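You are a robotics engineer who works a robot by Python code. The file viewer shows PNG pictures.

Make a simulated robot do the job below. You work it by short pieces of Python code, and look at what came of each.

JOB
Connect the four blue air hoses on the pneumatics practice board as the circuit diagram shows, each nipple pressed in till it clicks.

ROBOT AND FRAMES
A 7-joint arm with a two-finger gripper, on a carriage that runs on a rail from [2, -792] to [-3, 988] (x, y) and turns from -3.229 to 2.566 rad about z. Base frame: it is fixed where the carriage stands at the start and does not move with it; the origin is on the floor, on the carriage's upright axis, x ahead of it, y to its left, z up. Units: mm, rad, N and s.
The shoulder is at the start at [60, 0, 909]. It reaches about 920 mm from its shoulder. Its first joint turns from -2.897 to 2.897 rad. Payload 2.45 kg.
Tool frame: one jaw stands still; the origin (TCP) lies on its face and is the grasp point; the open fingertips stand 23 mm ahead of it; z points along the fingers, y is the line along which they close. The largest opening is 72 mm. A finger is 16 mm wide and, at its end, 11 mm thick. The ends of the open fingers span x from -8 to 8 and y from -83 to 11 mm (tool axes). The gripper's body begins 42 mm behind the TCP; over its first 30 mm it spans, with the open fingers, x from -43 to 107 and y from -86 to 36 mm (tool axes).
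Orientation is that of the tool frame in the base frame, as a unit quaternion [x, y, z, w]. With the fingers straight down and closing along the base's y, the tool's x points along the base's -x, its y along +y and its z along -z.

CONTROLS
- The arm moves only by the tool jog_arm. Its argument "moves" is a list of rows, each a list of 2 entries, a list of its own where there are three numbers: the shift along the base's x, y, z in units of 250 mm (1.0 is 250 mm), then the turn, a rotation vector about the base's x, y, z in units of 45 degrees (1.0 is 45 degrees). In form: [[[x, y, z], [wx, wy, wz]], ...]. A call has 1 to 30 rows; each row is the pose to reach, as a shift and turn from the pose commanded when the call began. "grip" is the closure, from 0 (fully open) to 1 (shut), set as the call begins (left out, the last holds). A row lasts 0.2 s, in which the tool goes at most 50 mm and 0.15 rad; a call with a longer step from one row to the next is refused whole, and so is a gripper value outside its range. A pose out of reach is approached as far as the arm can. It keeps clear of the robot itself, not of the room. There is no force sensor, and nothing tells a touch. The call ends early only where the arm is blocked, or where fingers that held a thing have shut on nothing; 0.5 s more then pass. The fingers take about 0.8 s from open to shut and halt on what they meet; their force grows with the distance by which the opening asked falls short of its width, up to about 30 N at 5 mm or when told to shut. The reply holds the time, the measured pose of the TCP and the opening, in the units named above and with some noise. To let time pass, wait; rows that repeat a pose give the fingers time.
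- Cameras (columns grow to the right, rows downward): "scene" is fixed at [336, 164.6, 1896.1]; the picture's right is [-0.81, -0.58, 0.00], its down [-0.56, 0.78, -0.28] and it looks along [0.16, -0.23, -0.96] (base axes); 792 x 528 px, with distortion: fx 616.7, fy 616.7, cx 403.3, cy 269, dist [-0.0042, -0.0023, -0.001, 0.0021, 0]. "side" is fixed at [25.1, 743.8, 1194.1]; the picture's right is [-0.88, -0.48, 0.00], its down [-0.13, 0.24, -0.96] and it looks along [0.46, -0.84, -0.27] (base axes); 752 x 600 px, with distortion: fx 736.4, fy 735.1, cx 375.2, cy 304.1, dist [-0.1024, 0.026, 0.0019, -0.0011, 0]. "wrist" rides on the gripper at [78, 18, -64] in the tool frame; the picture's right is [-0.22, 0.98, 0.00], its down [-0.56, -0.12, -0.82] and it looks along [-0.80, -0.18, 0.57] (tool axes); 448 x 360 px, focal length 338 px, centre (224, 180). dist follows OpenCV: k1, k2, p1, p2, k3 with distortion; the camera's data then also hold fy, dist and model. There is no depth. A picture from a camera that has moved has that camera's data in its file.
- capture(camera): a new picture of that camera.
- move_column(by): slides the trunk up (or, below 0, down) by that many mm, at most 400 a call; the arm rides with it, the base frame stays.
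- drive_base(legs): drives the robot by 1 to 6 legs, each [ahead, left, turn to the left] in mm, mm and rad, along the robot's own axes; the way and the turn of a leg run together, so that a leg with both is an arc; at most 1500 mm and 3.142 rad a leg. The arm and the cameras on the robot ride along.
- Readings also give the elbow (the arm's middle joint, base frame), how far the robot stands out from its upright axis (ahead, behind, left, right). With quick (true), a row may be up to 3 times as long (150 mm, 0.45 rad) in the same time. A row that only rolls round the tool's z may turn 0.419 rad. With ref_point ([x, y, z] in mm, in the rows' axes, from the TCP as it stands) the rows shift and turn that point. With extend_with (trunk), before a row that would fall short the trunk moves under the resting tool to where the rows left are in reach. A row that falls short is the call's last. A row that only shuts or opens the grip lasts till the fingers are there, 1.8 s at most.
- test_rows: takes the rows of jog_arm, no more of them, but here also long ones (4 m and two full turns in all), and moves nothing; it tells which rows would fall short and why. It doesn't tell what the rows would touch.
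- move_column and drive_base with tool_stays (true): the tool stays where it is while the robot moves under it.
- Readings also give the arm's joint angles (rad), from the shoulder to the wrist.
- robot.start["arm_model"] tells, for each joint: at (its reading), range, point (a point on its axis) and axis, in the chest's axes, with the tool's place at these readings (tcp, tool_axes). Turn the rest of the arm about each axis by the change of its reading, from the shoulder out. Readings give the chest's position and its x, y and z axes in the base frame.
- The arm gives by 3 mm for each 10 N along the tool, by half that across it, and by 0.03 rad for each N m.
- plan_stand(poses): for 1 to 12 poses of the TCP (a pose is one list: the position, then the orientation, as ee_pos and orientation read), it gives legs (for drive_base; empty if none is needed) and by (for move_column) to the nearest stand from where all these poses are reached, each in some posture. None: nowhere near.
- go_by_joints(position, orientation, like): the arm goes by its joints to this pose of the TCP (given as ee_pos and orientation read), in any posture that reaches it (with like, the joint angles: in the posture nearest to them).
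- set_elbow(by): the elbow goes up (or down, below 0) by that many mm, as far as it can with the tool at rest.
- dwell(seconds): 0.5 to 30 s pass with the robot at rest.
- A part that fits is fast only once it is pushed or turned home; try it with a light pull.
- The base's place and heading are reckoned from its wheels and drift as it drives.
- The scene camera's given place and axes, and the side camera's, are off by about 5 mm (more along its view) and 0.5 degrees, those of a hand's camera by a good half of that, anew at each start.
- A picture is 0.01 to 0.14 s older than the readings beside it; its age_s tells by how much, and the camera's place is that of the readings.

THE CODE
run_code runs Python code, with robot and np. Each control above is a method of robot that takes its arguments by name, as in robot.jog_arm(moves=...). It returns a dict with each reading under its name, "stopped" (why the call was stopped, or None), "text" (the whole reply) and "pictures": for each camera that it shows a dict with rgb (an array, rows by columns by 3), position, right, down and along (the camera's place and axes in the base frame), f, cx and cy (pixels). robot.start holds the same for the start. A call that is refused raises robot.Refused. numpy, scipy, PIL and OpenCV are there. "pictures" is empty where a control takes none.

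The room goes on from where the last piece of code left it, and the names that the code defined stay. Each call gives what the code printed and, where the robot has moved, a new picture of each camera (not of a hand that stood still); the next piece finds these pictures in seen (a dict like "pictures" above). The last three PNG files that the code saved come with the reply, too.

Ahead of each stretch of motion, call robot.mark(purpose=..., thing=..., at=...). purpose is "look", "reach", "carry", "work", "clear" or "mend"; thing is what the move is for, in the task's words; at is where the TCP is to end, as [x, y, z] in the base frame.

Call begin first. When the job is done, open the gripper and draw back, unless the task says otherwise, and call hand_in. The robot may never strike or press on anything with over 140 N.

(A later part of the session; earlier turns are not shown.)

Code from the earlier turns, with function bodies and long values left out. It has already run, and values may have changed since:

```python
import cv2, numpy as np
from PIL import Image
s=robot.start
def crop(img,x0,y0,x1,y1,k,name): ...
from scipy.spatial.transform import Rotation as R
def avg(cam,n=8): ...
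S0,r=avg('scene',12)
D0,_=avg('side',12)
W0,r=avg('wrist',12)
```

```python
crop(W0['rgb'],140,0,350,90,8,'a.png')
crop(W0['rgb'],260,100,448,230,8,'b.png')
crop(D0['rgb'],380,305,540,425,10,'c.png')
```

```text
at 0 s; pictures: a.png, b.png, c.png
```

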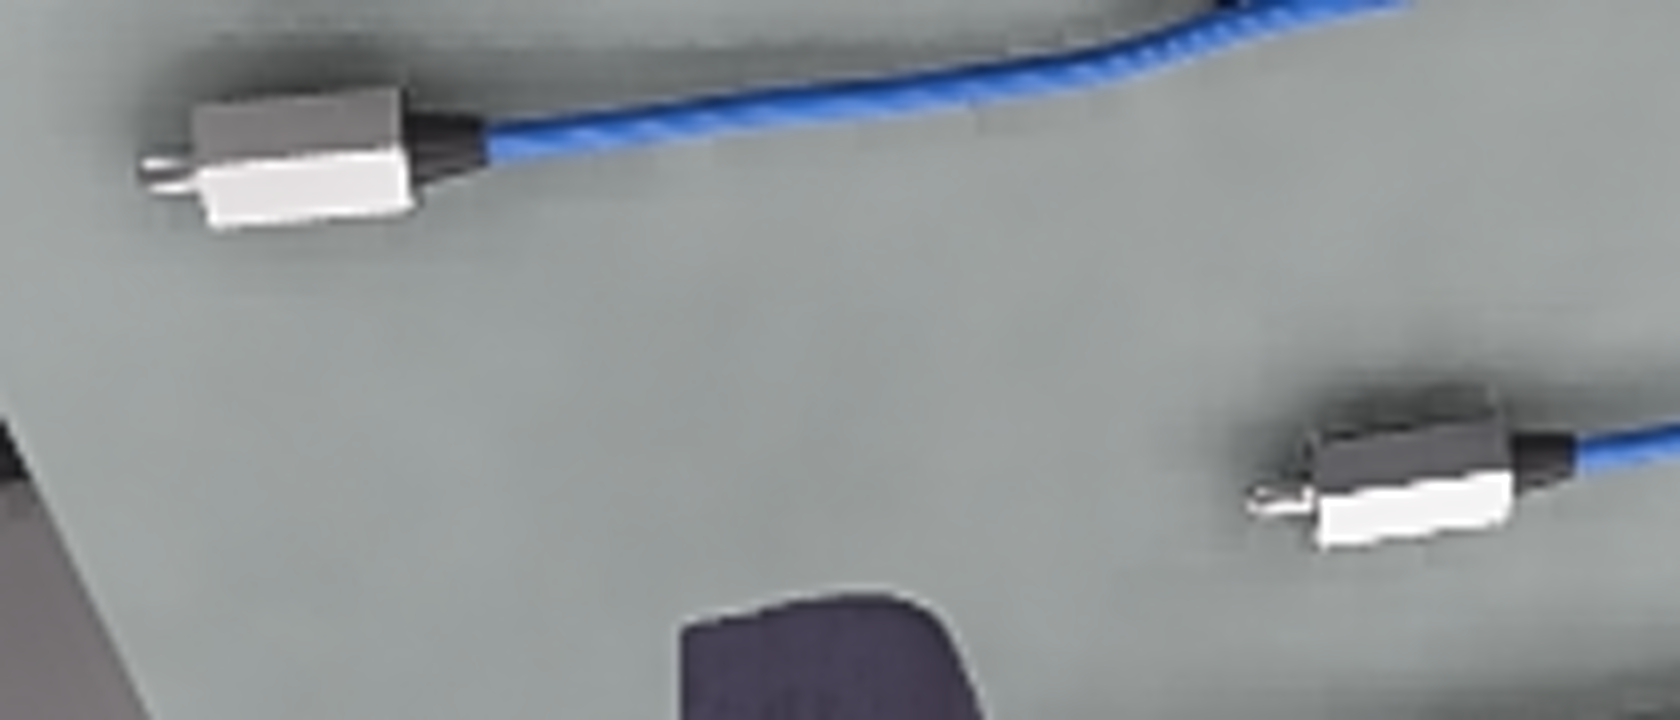

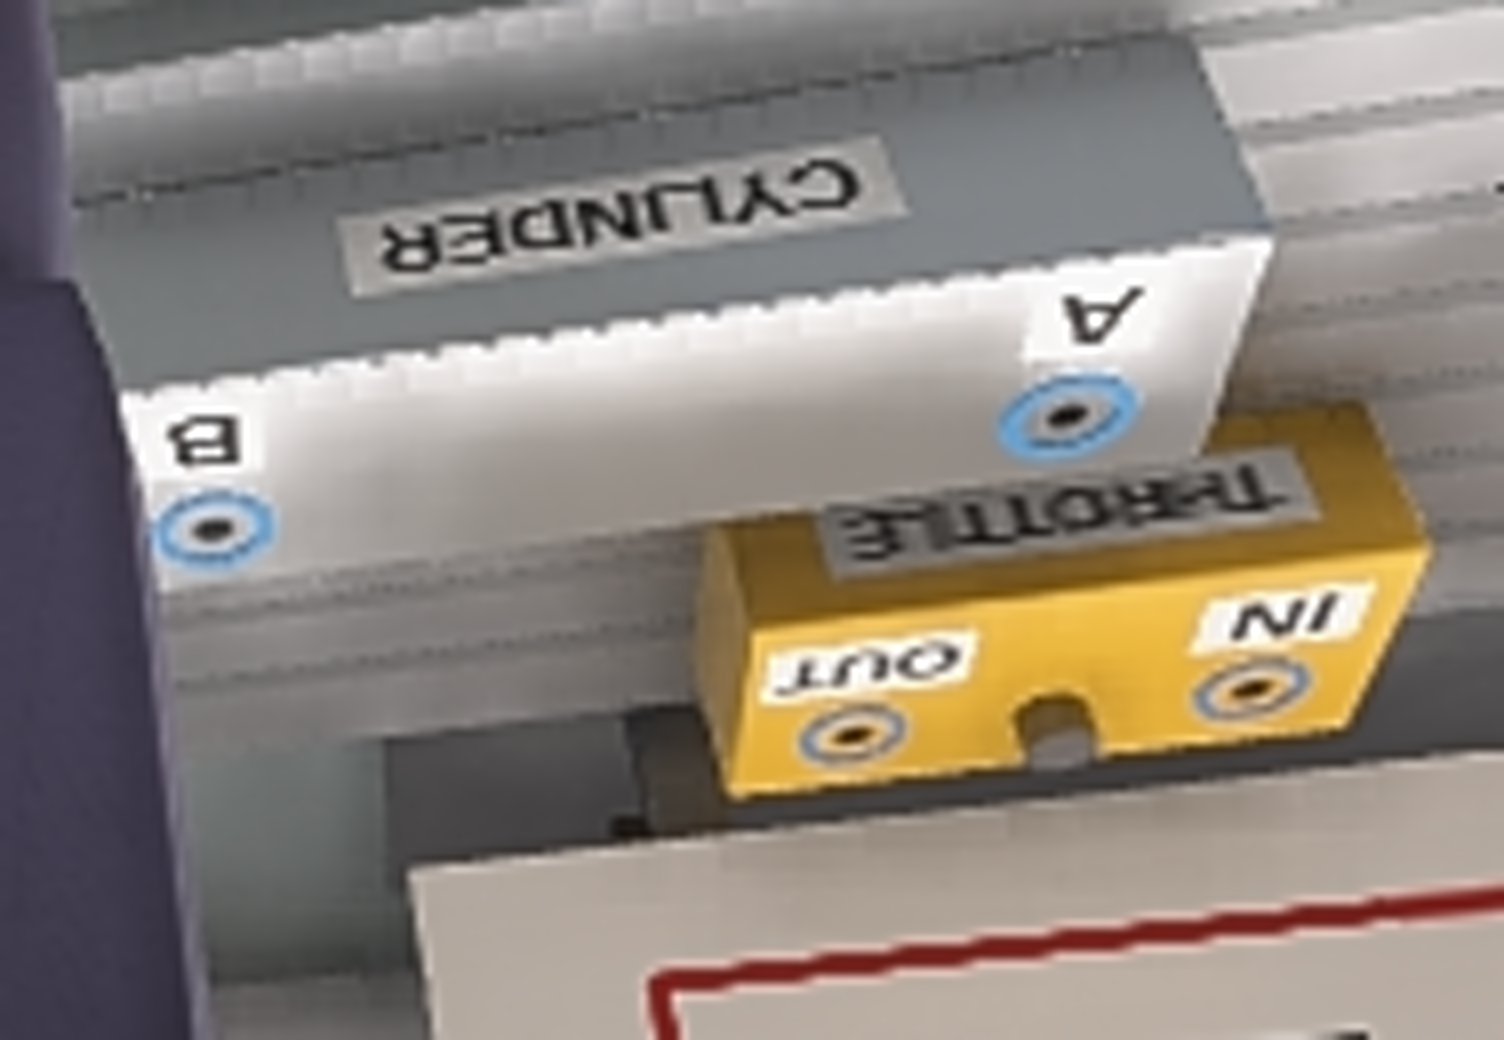

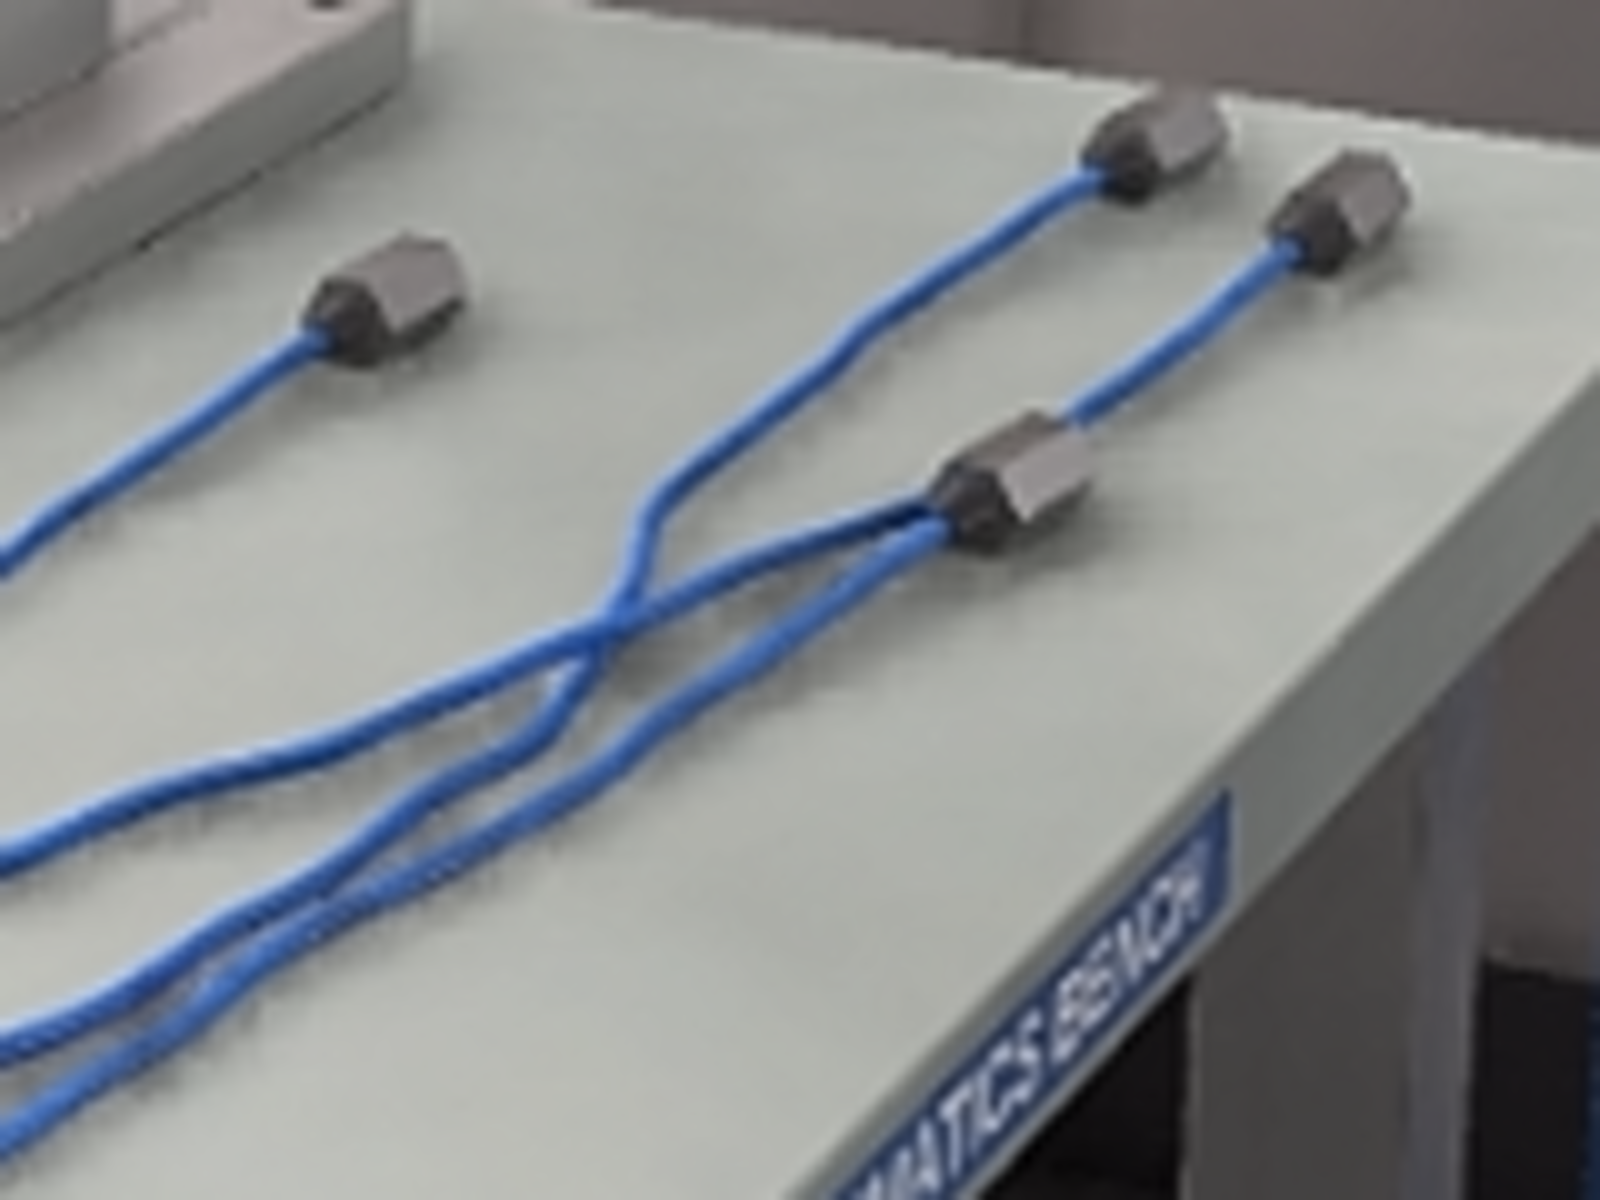

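```python
from scipy.optimize import least_squares
def camR(c):
    M=np.array([c['right'],c['down'],c['along']],float); U,_,V=np.linalg.svd(M); return U@V
def proj(c,P):
    P=np.atleast_2d(P); q=(P-c['position'])@camR(c).T
    x=q[:,0]/q[:,2]; y=q[:,1]/q[:,2]
    if 'dist' in c:
        k1,k2,p1,p2,k3=c['dist']; r2=x*x+y*y; g=1+k1*r2+k2*r2**2+k3*r2**3
        x,y=x*g+2*p1*x*y+p2*(r2+2*x*x), y*g+p1*(r2+2*y*y)+2*p2*x*y
    return np.stack([c['f']*x+c['cx'],c.get('fy',c['f'])*y+c['cy']],1)
def ray(c,uv):
    K=np.array([[c['f'],0,c['cx']],[0,c.get('fy',c['f']),c['cy']],[0,0,1]])
    x,y=cv2.undistortPoints(np.array([[uv]],float),K,np.array(c.get('dist',np.zeros(5)),float))[0,0]
    d=camR(c).T@np.array([x,y,1]); return d/np.linalg.norm(d)
def onz(c,uv,z):
    d=ray(c,uv); return c['position']+d*(z-c['position'][2])/d[2]
def tri(obs):
    A=np.zeros((3,3));b=np.zeros(3)
    for c,uv in obs:
        d=ray(c,uv); M=np.eye(3)-np.outer(d,d); A+=M; b+=M@c['position']
    return np.linalg.solve(A,b)
def px(x0,y0,k): return lambda X,Y:(x0+X/k,y0+Y/k)
sa=px(280,100,7); sb=px(190,215,7); dc=px(60,270,5); s1=px(440,145,9); s2=px(275,335,9); d2=px(170,300,5); w1=px(140,0,8); w2=px(260,100,8); d3=px(380,305,10); s3=px(160,60,3); d4=px(0,260,3)
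O={
'P':dict(s=sb(313,868),d=dc(286,554)),
'1':dict(s=sb(760,505),d=dc(773,406)),
'2':dict(s=sb(957,338),d=dc(965,347)),
'4':dict(s=sb(771,210),d=dc(797,313)),
'IN':dict(s=sa(279,583),d=dc(926,203),w=w2(1251,689)),
'OUT':dict(s=sa(445,376),d=dc(1066,148),w=w2(853,735)),
'A':dict(s=sa(728,632),d=dc(1307,181),w=w2(1068,416)),
'B':dict(s=sa(1029,238),d=dc(1526,80),w=w2(214,529)),
'knob':dict(s=sa(360,466),d=dc(996,146),w=w2(1062,748)),
'red':dict(s=sb(572,376),d=dc(614,250)),
'h1R':dict(s=s1(168,572),d=d3(322,338),w=w1(1577,452)),
'h3R':dict(s=s1(835,272),d=d3(1102,178),w=w1(487,143)),
'h2R':dict(s=s1(948,460),d=d3(1290,249)),
'h4R':dict(s=s1(546,1004),d=d3(942,527)),
'h1L':dict(s=s2(283,557),d=d2(236,757)),
'h2L':dict(s=s2(882,167),d=d2(750,585)),
'h3L':dict(s=s2(1093,224),d=d2(930,595)),
'h4L':dict(s=s2(538,957),d=d2(468,916)),
'h1Lt':dict(s=s2(138,740),d=d2(84,838)),
'h2Lt':dict(s=s2(724,333),d=d2(622,650)),
'h3Lt':dict(s=s2(926,379),d=d2(797,659)),
'h4Lt':dict(s=s2(378,1133),d=d2(301,1013)),
'cylc':dict(s=sa(795,777),d=dc(1375,222),w=w2(1274,236)),
'thrc':dict(s=sa(352,730),d=dc(985,243),w=w2(1430,545)),
'thrc2':dict(s=sa(613,397),d=dc(1203,148),w=w2(752,630)),
'cardBR':dict(s=sa(498,66),d=dc(1101,92),w=w2(409,872)),
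'cardBL':dict(s=sb(133,495),d=dc(143,464)),
'cardTL':dict(s=(96,197.5),d=(24,130)),
'redc':dict(s=sa(361,120),d=dc(1000,37),w=w2(658,982)),
'redc2':dict(s=s3(324,405),d=dc(622,174)),
'scr1':dict(s=s3(62,854),d=d4(90,471)),
'scr2':dict(s=s3(313,1043),d=d4(438,584)),
'scr3':dict(s=sa(1334,212),d=d2(1211,19)),
'scr4':dict(s=s3(696,65),d=dc(1311,104)),
'tabc':dict(s=s3(1308,340),d=(558.5,322.5)),
'valc':dict(s=sb(494,440),d=dc(517,404)),
'supc':dict(s=sb(143,930),d=dc(95,592)),
'supc2':dict(s=sb(328,690),d=dc(325,489)),
}
C0={'s':S0,'d':D0,'w':W0}
for k,o in O.items():
    P=tri([(C0[c],uv) for c,uv in o.items()])
    print(k,P.round(1),{c:(proj(C0[c],P)[0]-uv).round(1).tolist() for c,uv in o.items()})
def pert(c,v):
    q=dict(c); M=R.from_rotvec(v[3:]).as_matrix()
    q['position']=c['position']+v[:3]
    for k in ['right','down','along']: q[k]=M@c[k]
    return q
names=list(O)
def res(x):
    C={c:pert(C0[c],x[6*i:6*i+6]) for i,c in enumerate('sdw')}
    P=dict(zip(names,x[18:].reshape(-1,3)))
    r=[]
    for c in 'sdw':
        ks=[k for k in names if c in O[k]]
        r+=list(((proj(C[c],np.array([P[k] for k in ks]))-np.array([O[k][c] for k in ks]))/0.3).ravel())
    sg=np.array([4,4,6,.006,.006,.006,4,5,4,.006,.006,.006,2,2,2,.004,.004,.004])
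    r+=list(x[:18]/sg)
    for g in [['1','2','4'],['IN','OUT'],['A','B'],['scr1','scr2','scr3','scr4']]:
        z=np.array([P[k][2] for k in g]); r+=list((z-z.mean())/0.2)
    z=np.array([P[k][2] for k in names if k[0]=='h']); r+=list((z-z.mean())/1.0)
    return np.array(r)
x0=np.r_[np.zeros(18),np.array([tri([(C0[c],uv) for c,uv in O[k].items()]) for k in names]).ravel()]
sol=least_squares(res,x0,loss='soft_l1')
print(sol.cost,sol.x[:18].reshape(3,6).round(4))
C1={c:pert(C0[c],sol.x[6*i:6*i+6]) for i,c in enumerate('sdw')}
PP=dict(zip(names,sol.x[18:].reshape(-1,3)))
for k,o in O.items(): print(k,PP[k].round(1),{c:(proj(C1[c],PP[k])[0]-uv).round(1).tolist() for c,uv in o.items()})
```

```text
P [670.4 189.7 872.4] {'s': [-2.5, 0.3], 'd': [3.5, 0.5]}
1 [637.6  55.9 873.7] {'s': [-1.8, 0.0], 'd': [2.3, 0.2]}
2 [623.9  -6.3 873.8] {'s': [-1.5, -0.0], 'd': [1.9, 0.1]}
4 [681.9  -5.5 874.4] {'s': [-1.6, -0.0], 'd': [2.0, 0.2]}
IN [ 723.4 -115.8  870.2] {'s': [-1.2, 2.5], 'd': [2.1, 1.3], 'w': [-2.0, 3.5]}
OUT [ 724.  -188.1  870. ] {'s': [-1.0, 2.2], 'd': [1.6, 1.3], 'w': [-1.6, 3.2]}
A [ 618.1 -169.4  878.4] {'s': [-0.8, 2.6], 'd': [1.9, 1.3], 'w': [-2.4, 4.5]}
B [ 619.5 -306.4  878.2] {'s': [-0.4, 2.1], 'd': [1.2, 1.7], 'w': [-1.5, 4.4]}
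knob [ 723.3 -151.8  879.1] {'s': [-1.2, 2.2], 'd': [2.1, 1.7], 'w': [-1.5, 3.6]}
red [683.3  61.5 910.6] {'s': [-2.2, 0.1], 'd': [2.8, 0.3]}
h1R [ 496.2 -237.2  826. ] {'s': [0.1, 3.3], 'd': [1.4, 0.8], 'w': [-3.2, 6.7]}
h3R [ 419.5 -375.2  825.3] {'s': [0.7, 3.1], 'd': [0.7, 1.0], 'w': [-1.9, 7.8]}
h2R [ 382.  -357.3  825.6] {'s': [0.1, 0.0], 'd': [-0.1, 0.0]}
h4R [ 385.2 -210.2  824.2] {'s': [0.3, 0.1], 'd': [-0.3, 0.0]}
h1L [520.8 194.7 821.5] {'s': [-1.1, 0.0], 'd': [1.7, 0.1]}
h2L [471.   67.7 822.9] {'s': [-0.5, -0.0], 'd': [0.7, 0.0]}
h3L [430.8  52.7 823.2] {'s': [-0.1, -0.0], 'd': [0.2, 0.0]}
h4L [436.4 224.5 821.1] {'s': [-0.7, -0.0], 'd': [1.1, 0.1]}
h1Lt [523.2 238.3 821.5] {'s': [-1.8, 0.1], 'd': [3.0, 0.2]}
h2Lt [477.3 111.4 822.6] {'s': [-0.7, -0.0], 'd': [1.1, 0.0]}
h3Lt [440.2  95.7 822.5] {'s': [-0.5, -0.0], 'd': [0.8, 0.0]}
h4Lt [442.5 267.7 819.7] {'s': [-1.3, 0.0], 'd': [2.3, 0.1]}
cylc [ 580.5 -147.2  877.4] {'s': [-0.5, 3.1], 'd': [1.5, 0.8], 'w': [-3.3, 4.7]}
thrc [683.7 -94.5 868.7] {'s': [-1.2, 2.7], 'd': [2.5, 1.4], 'w': [-2.3, 4.0]}
thrc2 [ 684.8 -209.8  869.1] {'s': [-0.7, 1.9], 'd': [1.7, 1.8], 'w': [-1.3, 3.9]}
cardBR [ 771.3 -272.7  863.2] {'s': [-1.1, 1.6], 'd': [1.6, 1.4], 'w': [-1.0, 2.6]}
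cardBL [771.5 145.3 861.6] {'s': [-3.4, 0.3], 'd': [4.5, 0.7]}
cardTL [ 845.3  147.6 1156.6] {'s': [-4.8, 0.6], 'd': [4.7, 1.5]}
redc [ 778.3 -226.   892.4] {'s': [-1.3, 2.0], 'd': [1.7, 1.4], 'w': [-1.4, 3.0]}
redc2 [779.5 -42.4 892.1] {'s': [-1.7, 0.0], 'd': [2.0, 0.3]}
scr1 [754.1 253.7 831.9] {'s': [-2.7, 0.4], 'd': [4.0, 0.6]}
scr2 [567.4 251.2 830.8] {'s': [-2.0, 0.2], 'd': [3.2, 0.3]}
scr3 [ 569.9 -383.9  837.3] {'s': [-0.2, -0.0], 'd': [0.2, -0.0]}
scr4 [ 755.4 -381.9  837.7] {'s': [-1.0, -0.1], 'd': [1.0, 0.0]}
tabc [ 327.5 -456.4  819.1] {'s': [0.7, 0.1], 'd': [-0.8, 0.1]}
valc [702.7  81.3 870.6] {'s': [-2.2, 0.1], 'd': [2.9, 0.3]}
supc [694.8 225.3 870.4] {'s': [-2.7, 0.4], 'd': [3.9, 0.5]}
supc2 [695.5 154.1 872.1] {'s': [-2.5, 0.2], 'd': [3.4, 0.4]}
30.888606892403363 [[-6.8966e+00  5.4798e+00  4.8760e+00  5.1000e-03  3.2000e-03 -2.3000e-03]
 [ 2.9353e+00 -3.4840e+00 -3.9204e+00  1.0000e-03  2.8000e-03 -6.3000e-03]
 [ 2.7600e-01 -3.5580e-01  2.8230e-01  2.6000e-03  9.0000e-04  4.7000e-03]]
P [658.  197.1 874. ] {'s': [-0.1, 0.0], 'd': [0.1, 0.0]}
1 [625.8  63.9 873.9] {'s': [-0.1, -0.0], 'd': [0.1, 0.1]}
2 [612.1   2.  873.9] {'s': [-0.1, 0.1], 'd': [0.1, -0.1]}
4 [670.    2.1 873.9] {'s': [0.1, -0.0], 'd': [-0.1, 0.1]}
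IN [ 714.8 -111.8  869.4] {'s': [0.0, 0.0], 'd': [-0.0, 0.0], 'w': [-0.0, -0.0]}
OUT [ 714.9 -183.9  869.3] {'s': [0.1, -0.0], 'd': [-0.2, -0.2], 'w': [0.0, -0.2]}
A [ 610.2 -165.2  877.4] {'s': [-0.2, -0.0], 'd': [0.2, -0.0], 'w': [0.1, 0.0]}
B [ 610.6 -301.6  877.5] {'s': [0.1, -0.1], 'd': [-0.0, 0.2], 'w': [0.1, 0.0]}
knob [ 714.6 -147.8  878.1] {'s': [-0.0, -0.2], 'd': [0.1, 0.3], 'w': [0.1, 0.2]}
red [671.6  68.8 910.1] {'s': [-0.2, 0.0], 'd': [0.1, 0.0]}
h1R [ 488.7 -232.2  825. ] {'s': [-0.1, 0.5], 'd': [0.2, -0.0], 'w': [-0.1, 0.2]}
h3R [ 412.3 -369.8  824.9] {'s': [-0.0, 0.2], 'd': [-0.2, -0.3], 'w': [-0.1, -0.1]}
h2R [ 371.3 -347.2  825.1] {'s': [-0.4, -0.0], 'd': [0.3, -0.1]}
h4R [ 374.6 -199.8  824.8] {'s': [-0.1, 0.0], 'd': [0.1, -0.1]}
h1L [508.3 203.6 825.4] {'s': [0.6, 0.0], 'd': [-0.2, -0.0]}
h2L [459.5  77.7 825.5] {'s': [0.2, 0.0], 'd': [-0.1, 0.0]}
h3L [419.6  62.8 825.8] {'s': [0.3, -0.0], 'd': [-0.2, 0.0]}
h4L [424.6 234.1 826.1] {'s': [0.4, -0.0], 'd': [-0.2, 0.0]}
h1Lt [511.1 247.2 826. ] {'s': [-0.3, -0.0], 'd': [0.1, 0.1]}
h2Lt [465.7 121.2 825.7] {'s': [0.1, -0.0], 'd': [-0.1, 0.0]}
h3Lt [428.9 105.9 825.6] {'s': [0.0, -0.0], 'd': [-0.0, 0.0]}
h4Lt [430.8 277.2 825.5] {'s': [-0.2, -0.0], 'd': [0.1, 0.0]}
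cylc [ 572.9 -142.9  876.5] {'s': [-0.1, 0.2], 'd': [-0.1, -0.5], 'w': [-0.1, -0.2]}
thrc [675.6 -90.5 867.8] {'s': [-0.2, 0.0], 'd': [0.3, 0.2], 'w': [0.0, 0.2]}
thrc2 [ 676.2 -205.7  868.2] {'s': [0.2, -0.5], 'd': [0.0, 0.4], 'w': [0.3, 0.1]}
cardBR [ 761.1 -267.8  862.7] {'s': [0.0, -0.2], 'd': [-0.1, -0.2], 'w': [0.1, -0.5]}
cardBL [759.3 152.3 862.6] {'s': [-1.1, 0.0], 'd': [0.3, 0.0]}
cardTL [ 836.5  151.3 1152.3] {'s': [-0.1, 0.0], 'd': [0.0, 0.0]}
redc [ 768.5 -221.7  891.6] {'s': [-0.0, 0.2], 'd': [-0.1, -0.2], 'w': [-0.2, -0.1]}
redc2 [767.4 -35.8 890.7] {'s': [0.5, -0.0], 'd': [-0.3, -0.0]}
scr1 [740.1 259.9 834.9] {'s': [0.6, 0.0], 'd': [-0.2, -0.2]}
scr2 [554.7 259.4 834.9] {'s': [-0.0, 0.0], 'd': [0.0, -0.0]}
scr3 [ 558.5 -375.8  834.9] {'s': [0.2, -0.0], 'd': [-0.1, 0.2]}
scr4 [ 743.4 -374.8  834.9] {'s': [0.1, -0.0], 'd': [-0.1, 0.1]}
tabc [ 316.9 -446.3  818.2] {'s': [0.0, 0.0], 'd': [-0.0, 0.0]}
valc [690.5  88.8 871. ] {'s': [-0.1, 0.0], 'd': [0.1, 0.0]}
supc [682.  232.2 872.3] {'s': [0.1, -0.0], 'd': [-0.1, -0.0]}
supc2 [683.1 161.4 873.3] {'s': [-0.1, 0.0], 'd': [0.1, 0.0]}
at 0 s; pictures: none, as the robot has not moved
```

```python
import time
crop(D0['rgb'],505,0,665,200,7,'a.png')
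crop(S0['rgb'],570,40,720,200,8,'b.png')
Rt=R.from_quat(s['orientation']).as_matrix(); pt=np.array(s['ee_pos'])
for q in [(0,0,0),(0,0,23),(8,0,23),(-8,0,23),(8,-72,23),(-8,-72,23),(78,18,-64),(107,18,-64),(-43,0,-42),(-43,0,-72),(0,36,-42),(0,0,-111),(0,0,-181.6)]:
    P=pt+Rt@np.array(q)
    print(q,((proj(C1['d'],P)[0]-[505,0])*7).round(),((proj(C1['s'],P)[0]-[570,40])*8).round(),(proj(W0,P)[0]*3).round())
print(Rt.T@(W0['position']-pt))
print([m for m in dir(robot) if not m.startswith('_')])
```

```text
(0, 0, 0) [ 328. 1149.] [341. 946.] [686. 485.]
(0, 0, 23) [ 321. 1260.] [ 300. 1002.] [685. 324.]
(8, 0, 23) [ 359. 1263.] [ 338. 1025.] [669. 269.]
(-8, 0, 23) [ 284. 1258.] [262. 979.] [698. 373.]
(8, -72, 23) [ 445. 1231.] [533. 735.] [ 79. 373.]
(-8, -72, 23) [ 373. 1227.] [458. 691.] [163. 457.]
(78, 18, -64) [712. 850.] [ 829. 1106.] [-1643.  -828.]
(107, 18, -64) [863. 856.] [ 988. 1201.] [ 851. 1171.]
(-43, 0, -42) [137. 936.] [203. 705.] [ 770. 1021.]
(-43, 0, -72) [144. 790.] [257. 617.] [ 787. 1373.]
(0, 36, -42) [291. 952.] [314. 994.] [1195.  891.]
(0, 0, -111) [358. 600.] [571. 632.] [ 710. 2834.]
(0, 0, -181.6) [376. 240.] [754. 383.] [   106. -56970.]
[ 78.4  16.  -62.5]
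['Refused', 'start']
at 0 s; pictures: a.png, b.png
```

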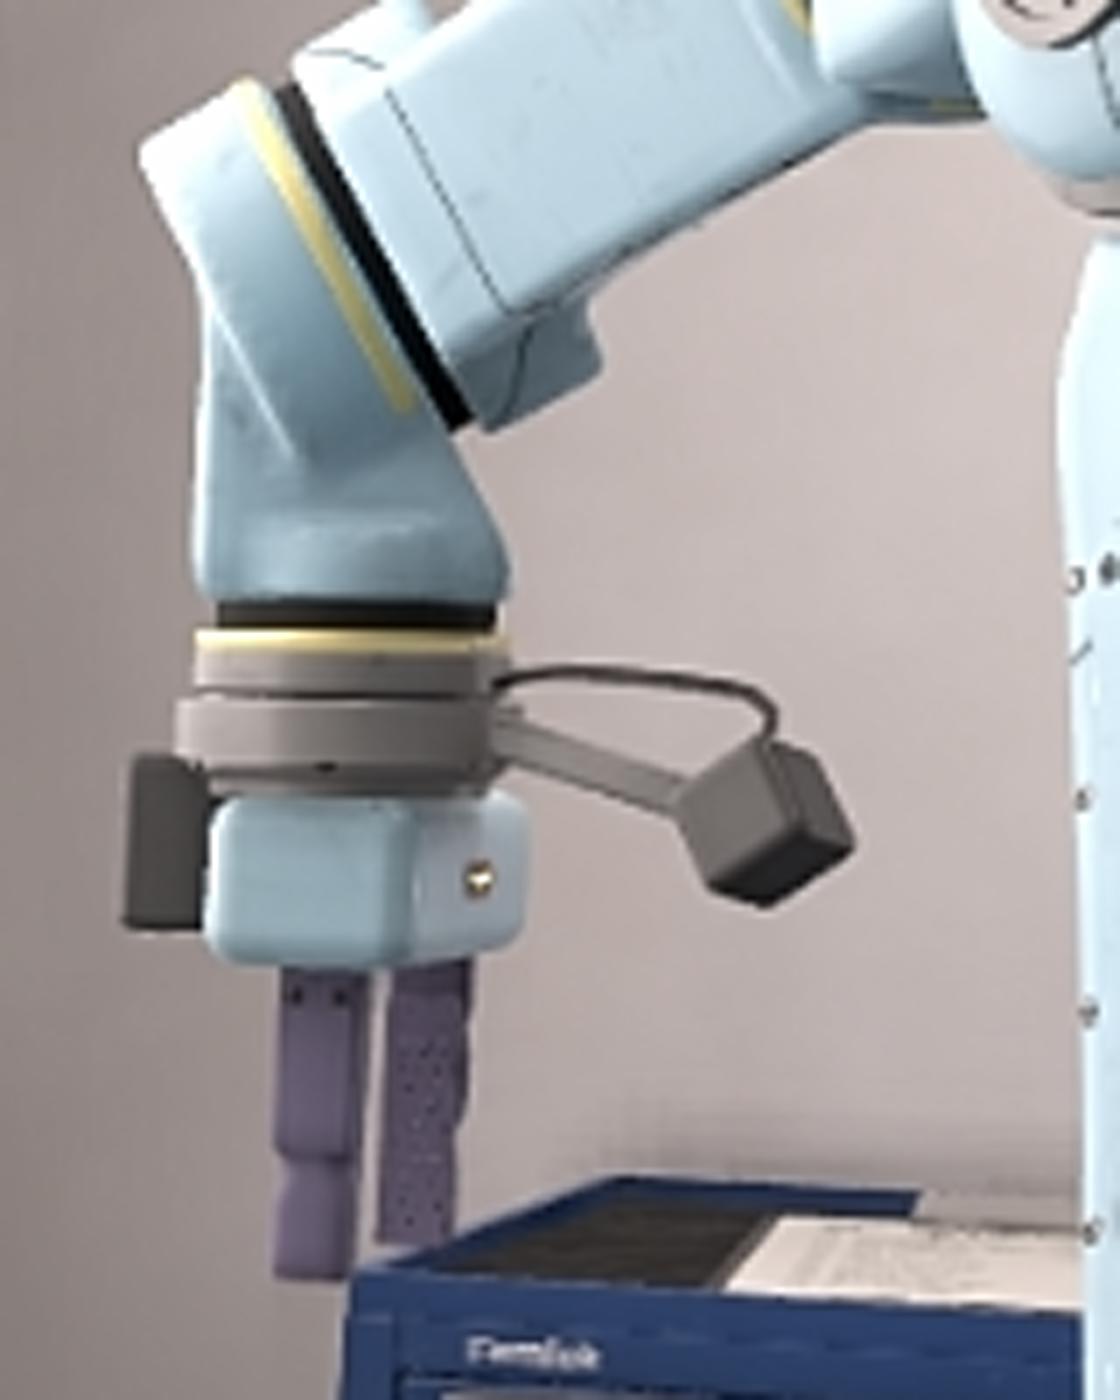

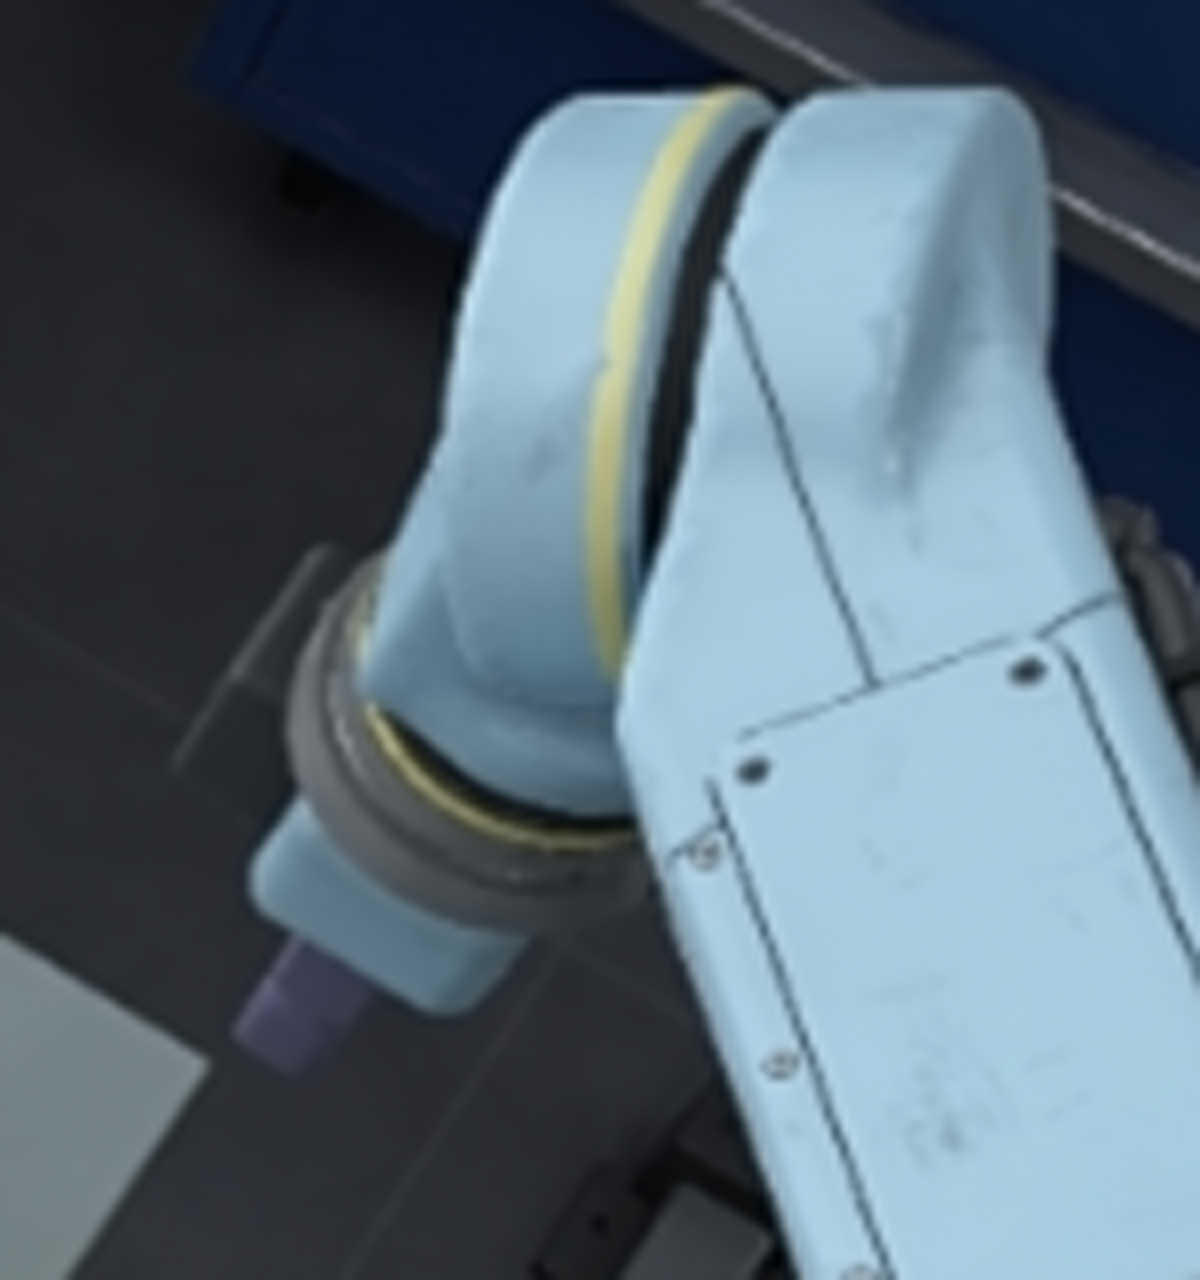

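```python
am=s['arm_model']; q0=np.array(am['at']); AX=np.array(am['axis']); AX/=np.linalg.norm(AX,axis=1)[:,None]; PT=np.array(am['point']); RG=np.array(am['range'])
def fk(q,cz):
    M=np.eye(3); t=np.array([0,0,cz],float); ax=[];pts=[]
    for i in range(7):
        ax.append(M@AX[i]); pts.append(M@PT[i]+t)
        Ri=R.from_rotvec(AX[i]*(q[i]-q0[i])).as_matrix()
        t=t+M@(PT[i]-Ri@PT[i]); M=M@Ri
    p=M@np.array(am['tcp'])+t; Rm=M@np.array(am['tool_axes']).T
    J=np.array([np.r_[np.cross(a,p-b)/1000,a] for a,b in zip(ax,pts)]).T
    return p,Rm,J,np.array(pts)
def ik(q,p,Rm,cz,k0=0.0):
    q=q.copy()
    for it in range(30):
        pp,RR,J,_=fk(q,cz); e=np.r_[(p-pp)/1000,R.from_matrix(Rm@RR.T).as_rotvec()]
        if np.linalg.norm(e)<1e-5 and it>0:break
        Jp=J.T@np.linalg.inv(J@J.T+1e-5*np.eye(6))
        q=np.clip(q+Jp@e+(k0*(np.eye(7)-Jp@J)@(q0-q) if it==0 else 0),RG[:,0],RG[:,1])
    return q,np.linalg.norm(e)
Z=np.array([0,0,1.]); ALPHA=np.radians(50)
def Rpick(psi,al=None):
    al=ALPHA if al is None else al
    a=np.array([np.cos(np.radians(psi)),np.sin(np.radians(psi)),0])
    z=np.sin(al)*a-np.cos(al)*Z; x=np.cos(al)*a+np.sin(al)*Z
    return np.array([x,np.cross(z,x),z]).T
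def Rins(psi,al=None):
    al=ALPHA if al is None else al
    h=np.array([np.cos(np.radians(psi)),np.sin(np.radians(psi)),0])
    z=np.cos(al)*h-np.sin(al)*Z; x=-np.sin(al)*h-np.cos(al)*Z
    return np.array([x,np.cross(z,x),z]).T
G=np.array([-3.1,-9.5,17.2])
def pk(xy,psi): Rm=Rpick(psi); return np.r_[xy,825]-Rm@G,Rm
def ins(n,psi): Rm=Rins(psi); return PP[n]+[0,0,17]-Rm@G,Rm
seq=[('h1L',pk((510,226),86)),('4',ins('4',-25)),('h1R',pk((488,-255),-90)),('IN',ins('IN',0)),('h2L',pk((463,100),82)),('OUT',ins('OUT',-20)),('h2R',pk((400,-350),-120)),('A',ins('A',20)),('h3L',pk((425,85),78)),('2',ins('2',-20)),('h3R',pk((420,-380),-110)),('B',ins('B',30)),('h4R',pk((372,-223),-95)),('1',ins('1',0)),('h4L',pk((428,257),82)),('P',ins('P',-30))]
def simseq(seq,cz,q=None,p=None,Rm=None,k0=0.02):
    if q is None:
        q=q0.copy(); p,Rm,_,_=fk(q,cz)
    for n,(p1,R1) in seq:
        rv=R.from_matrix(R1@Rm.T).as_rotvec(); mx=0; me=0; m6=9
        for u in np.linspace(0,1,21)[1:]:
            qn,e=ik(q,p+(p1-p)*u+Z*60*np.sin(np.pi*u),R.from_rotvec(rv*u).as_matrix()@Rm,cz,k0); mx=max(mx,abs(qn-q).max()); me=max(me,e); q=qn; m6=min(m6,abs(q[5]))
        p,Rm=p1,R1
        print(' ',n,q.round(2),'step %.2f err %.3f min6 %.2f'%(mx,me,m6),'elbow',fk(q,cz)[3][3].round())
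for cz in [909,1050,720]:
    print(cz); simseq(seq,cz)
print(robot.plan_stand(poses=[list(map(float,np.r_[p,R.from_matrix(Rm).as_quat()])) for n,(p,Rm) in seq[:12]])['text'])
```

```text
909
  h1L [0.24 0.68 0.54 2.02 0.95 0.67 0.65] step 0.16 err 0.000 min6 0.67 elbow [ 337.  -47. 1204.]
  4 [-0.41  0.57 -0.39  1.8  -0.72  0.3   1.08] step 0.13 err 0.000 min6 0.30 elbow [ 293.   85. 1233.]
  h1R [ 0.18  0.58 -0.09  2.11 -1.64  0.94 -0.87] step 0.19 err 0.000 min6 0.38 elbow [ 309.  -48. 1228.]
  IN [ 0.4   0.63  0.3   1.67 -0.27  0.2  -0.06] step 0.12 err 0.000 min6 0.20 elbow [ 312.  -93. 1216.]
  h2L [0.46 0.56 0.41 2.23 0.92 0.85 0.37] step 0.12 err 0.000 min6 0.29 elbow [ 287.  -95. 1234.]
  OUT [ 0.22  0.65 -0.03  1.6  -0.33  0.24  0.3 ] step 0.13 err 0.000 min6 0.24 elbow [ 328.  -61. 1210.]
  h2R [ 0.43  0.62 -0.07  2.   -1.43  1.13 -0.96] step 0.12 err 0.000 min6 0.34 elbow [ 301. -114. 1217.]
  A [ 1.    0.59  0.78  1.91  0.18  0.3  -1.09] step 0.11 err 0.000 min6 0.30 elbow [ 216. -196. 1231.]
  h3L [0.51 0.5  0.4  2.38 1.06 0.84 0.23] step 0.13 err 0.000 min6 0.36 elbow [ 264.  -97. 1248.]
  2 [-0.54  0.46 -0.53  2.03 -0.83  0.12  1.22] step 0.19 err 0.000 min6 0.12 elbow [ 251.   92. 1257.]
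  h3R [ 0.48  0.63 -0.07  1.98 -1.55  1.01 -0.97] step 0.25 err 0.000 min6 0.24 elbow [ 298. -127. 1215.]
  B [ 1.14  0.78  0.75  1.55  0.01  0.78 -1.52] step 0.11 err 0.000 min6 0.78 elbow [ 210. -267. 1179.]
  h4R [ 0.37  0.44  0.17  2.45 -1.81  1.1  -0.62] step 0.14 err 0.000 min6 0.81 elbow [ 257.  -69. 1259.]
  1 [-0.33  0.43 -0.21  2.01 -0.97  0.03  1.12] step 0.29 err 0.000 min6 0.03 elbow [ 256.   58. 1262.]
  h4L [ 0.58  0.91  1.2   2.3   1.06 -0.05  0.91] step 0.29 err 0.000 min6 0.05 elbow [ 355. -150. 1147.]
  P [-0.66  0.67 -0.24  1.56 -0.94  0.78  1.35] step 0.24 err 0.000 min6 0.19 elbow [ 288.  165. 1204.]
1050
  h1L [0.33 1.07 0.67 2.   1.16 0.36 0.33] step 0.17 err 0.000 min6 0.36 elbow [ 419.  -98. 1217.]
  4 [-0.52  0.87 -0.56  1.87  0.13 -0.1   0.62] step 0.11 err 0.000 min6 0.00 elbow [ 357.  148. 1287.]
  h1R [-0.38  1.16 -0.84  2.08 -1.28  0.15 -0.4 ] step 0.12 err 0.000 min6 0.02 elbow [ 425.  115. 1190.]
  IN [ 0.33  0.86  0.2   1.73 -0.04 -0.14 -0.14] step 0.14 err 0.000 min6 0.04 elbow [ 376. -100. 1288.]
  h2L [0.58 1.   0.56 2.2  1.18 0.48 0.06] step 0.13 err 0.000 min6 0.02 elbow [ 371. -179. 1244.]
  OUT [ 0.17  0.88 -0.11  1.66  0.13 -0.1   0.06] step 0.13 err 0.000 min6 0.02 elbow [ 391.  -60. 1281.]
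  h2R [ 0.1   1.02 -0.52  1.98 -1.12  0.62 -0.7 ] step 0.09 err 0.000 min6 0.01 elbow [ 419.  -55. 1235.]
  A [ 0.96  0.88  0.72  1.98 -0.04 -0.05 -0.86] step 0.09 err 0.000 min6 0.04 elbow [ 271. -257. 1285.]
  h3L [ 0.76  1.05  0.69  2.34  1.52  0.32 -0.24] step 0.21 err 0.000 min6 0.01 elbow [ 343. -234. 1227.]
  2 [-0.41  0.74 -0.37  2.1   0.44 -0.33  0.27] step 0.13 err 0.000 min6 0.01 elbow [ 341.  108. 1325.]
  h3R [-0.02  1.13 -0.75  1.96 -0.95  0.31 -0.81] step 0.09 err 0.000 min6 0.02 elbow [ 439.  -20. 1199.]
  B [ 1.14  1.02  0.73  1.62  0.02  0.49 -1.54] step 0.10 err 0.000 min6 0.37 elbow [ 234. -317. 1239.]
  h4R [-0.62  1.33 -1.04  2.42 -0.68 -0.25 -0.6 ] step 0.15 err 0.000 min6 0.02 elbow [ 405.  204. 1126.]
  1 [-0.22  0.71 -0.07  2.08  0.31 -0.4   0.06] step 0.15 err 0.000 min6 0.01 elbow [ 348.   63. 1332.]
  h4L [ 0.12  0.96  0.5   2.27  2.    0.6  -0.47] step 0.35 err 0.000 min6 0.04 elbow [ 412.  -25. 1254.]
  P [-1.    1.06 -0.81  1.63  0.1   0.35  0.9 ] step 0.36 err 0.000 min6 0.21 elbow [ 282.  292. 1227.]
720
  h1L [0.24 0.35 0.52 1.82 0.58 1.08 1.07] step 0.15 err 0.000 min6 1.08 elbow [ 228.  -21. 1091.]
  4 [ 0.07  0.37  0.28  1.47 -0.93  0.95  0.7 ] step 0.13 err 0.000 min6 0.95 elbow [ 240.   -2. 1086.]
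  h1R [ 0.49  0.27  0.3   1.9  -1.47  1.3  -1.54] step 0.20 err 0.000 min6 1.02 elbow [ 191.  -57. 1102.]
  IN [ 0.49  0.48  0.47  1.34 -0.39  0.78 -0.24] step 0.12 err 0.000 min6 0.78 elbow [ 260.  -86. 1065.]
  h2L [0.43 0.19 0.35 2.02 0.56 1.33 0.75] step 0.10 err 0.000 min6 0.88 elbow [ 166.  -34. 1112.]
  OUT [ 0.43  0.51  0.31  1.27 -0.59  0.84  0.12] step 0.11 err 0.000 min6 0.84 elbow [ 273.  -84. 1057.]
  h2R [ 0.64  0.33  0.19  1.8  -1.44  1.55 -1.53] step 0.15 err 0.000 min6 0.95 elbow [ 197.  -92. 1093.]
  A [ 0.85  0.31  0.54  1.58  0.16  0.92 -1.18] step 0.11 err 0.000 min6 0.92 elbow [ 177. -104. 1096.]
  h3L [0.56 0.08 0.4  2.15 0.6  1.32 0.7 ] step 0.14 err 0.000 min6 0.98 elbow [ 125.  -23. 1122.]
  2 [ 0.26  0.22  0.47  1.7  -0.89  0.83  0.7 ] step 0.09 err 0.000 min6 0.83 elbow [ 182.  -14. 1109.]
  h3R [ 0.76  0.35  0.29  1.78 -1.48  1.4  -1.58] step 0.23 err 0.000 min6 0.90 elbow [ 193. -110. 1089.]
  B [ 1.04  0.58  0.64  1.19 -0.07  1.32 -1.53] step 0.09 err 0.000 min6 1.32 elbow [ 206. -204. 1041.]
  h4R [ 0.79  0.02  0.57  2.22 -1.41  1.27 -1.44] step 0.10 err 0.000 min6 1.27 elbow [ 103.  -14. 1125.]
  1 [ 0.35  0.25  0.64  1.69 -0.7   0.71  0.37] step 0.20 err 0.000 min6 0.71 elbow [ 190.  -23. 1106.]
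  h4L [0.32 0.16 0.68 2.08 0.81 0.91 1.08] step 0.15 err 0.000 min6 0.81 elbow [ 156.   -7. 1116.]
  P [-0.31  0.53  0.34  1.21 -1.26  1.41  0.94] step 0.17 err 0.000 min6 0.94 elbow [ 282.   84. 1051.]
legs: []
by: 0.0
at 0 s; pictures: scene, wrist, side
```

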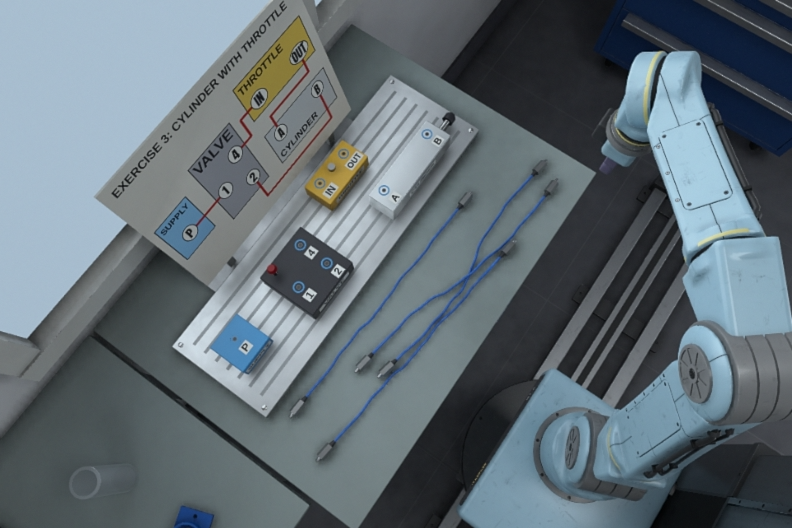

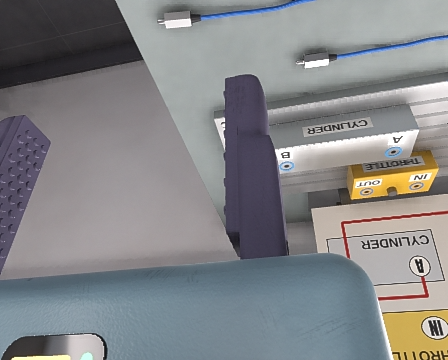

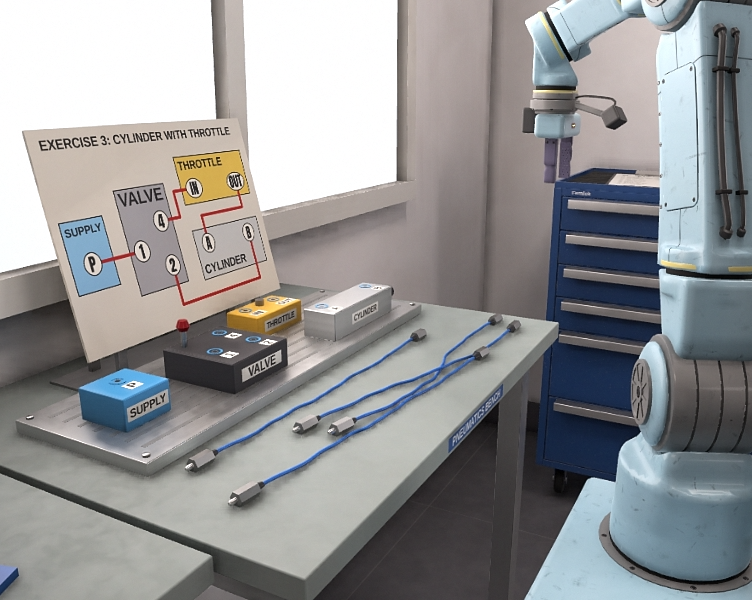

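```python
LOG=[]
def keep(tag,r,cams=('wrist',),n=6):
    e=dict(tag=tag,p=np.array(r['ee_pos']),R=R.from_quat(r['orientation']).as_matrix(),w=r['grip_width'],q=np.array(r['joint angles']),cp=cmd_p.copy(),cR=cmd_R.copy(),chest=np.array(r['chest position']))
    for c in cams: e[c]=avg(c,n)[0]
    LOG.append(e)
    print(tag,len(LOG)-1,'stop',r['stopped'],'t',r['time_s'],'p',e['p'],'p-cmd',(e['p']-cmd_p).round(2),'rot',(R.from_matrix(e['R']@cmd_R.T).as_rotvec()).round(4),'w',e['w'],'q',e['q'],'chest',e['chest'])
    if 'wrist' in e: print('   cam in tool',(e['R'].T@(e['wrist']['position']-e['p'])).round(2),(e['R'].T@e['wrist']['along']).round(4))
    return e
cmd_p=np.array([312.6,-323.4,1093.8]); cmd_R=R.from_quat([0,1,0,0]).as_matrix()
LOG.append(dict(tag='start',p=cmd_p.copy(),R=cmd_R.copy(),wrist=W0,scene=S0,side=D0,w=71.8))
robot.mark(purpose='reach',thing='first blue air hose',at=[312.6,-323.4,933.8])
r=robot.move_column(by=-160)
cmd_p[2]-=160
print(r['text'])
e=keep('col',r,('wrist','side','scene'))
```

```text
time_s: 2.5
ee_pos: [312.9, -324.0, 933.3]
orientation: [0.0, 1.0, 0.0, 0.0]
grip_width: 71.8
joint angles: [1.173, 0.124, 0.298, 1.667, -0.522, 1.621, -1.353]
elbow: [103.5, -74.5, 1144.9]
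trunk travel left (down, up): [-232.0, 358.0]
robot x, y, heading: [-0.6, -0.4, 0.004]
stands out: [372.0, 228.0, 1198.0, 1002.0]
chest position: [0.7, -0.6, 748.0]
chest axes: [[1.0, 0.0, 0.0], [0.0, 1.0, 0.0], [0.0, 0.0, 1.0]]
col 1 stop None t 2.5 p [ 312.9 -324.   933.3] p-cmd [ 0.3 -0.6 -0.5] rot [0. 0. 0.] w 71.8 q [ 1.173  0.124  0.298  1.667 -0.522  1.621 -1.353] chest [ 7.00e-01 -6.00e-01  7.48e+02]
   cam in tool [ 78.1  17.  -64.4] [-0.8001 -0.1779  0.5728]
at 3 s; pictures: scene, wrist, side
```

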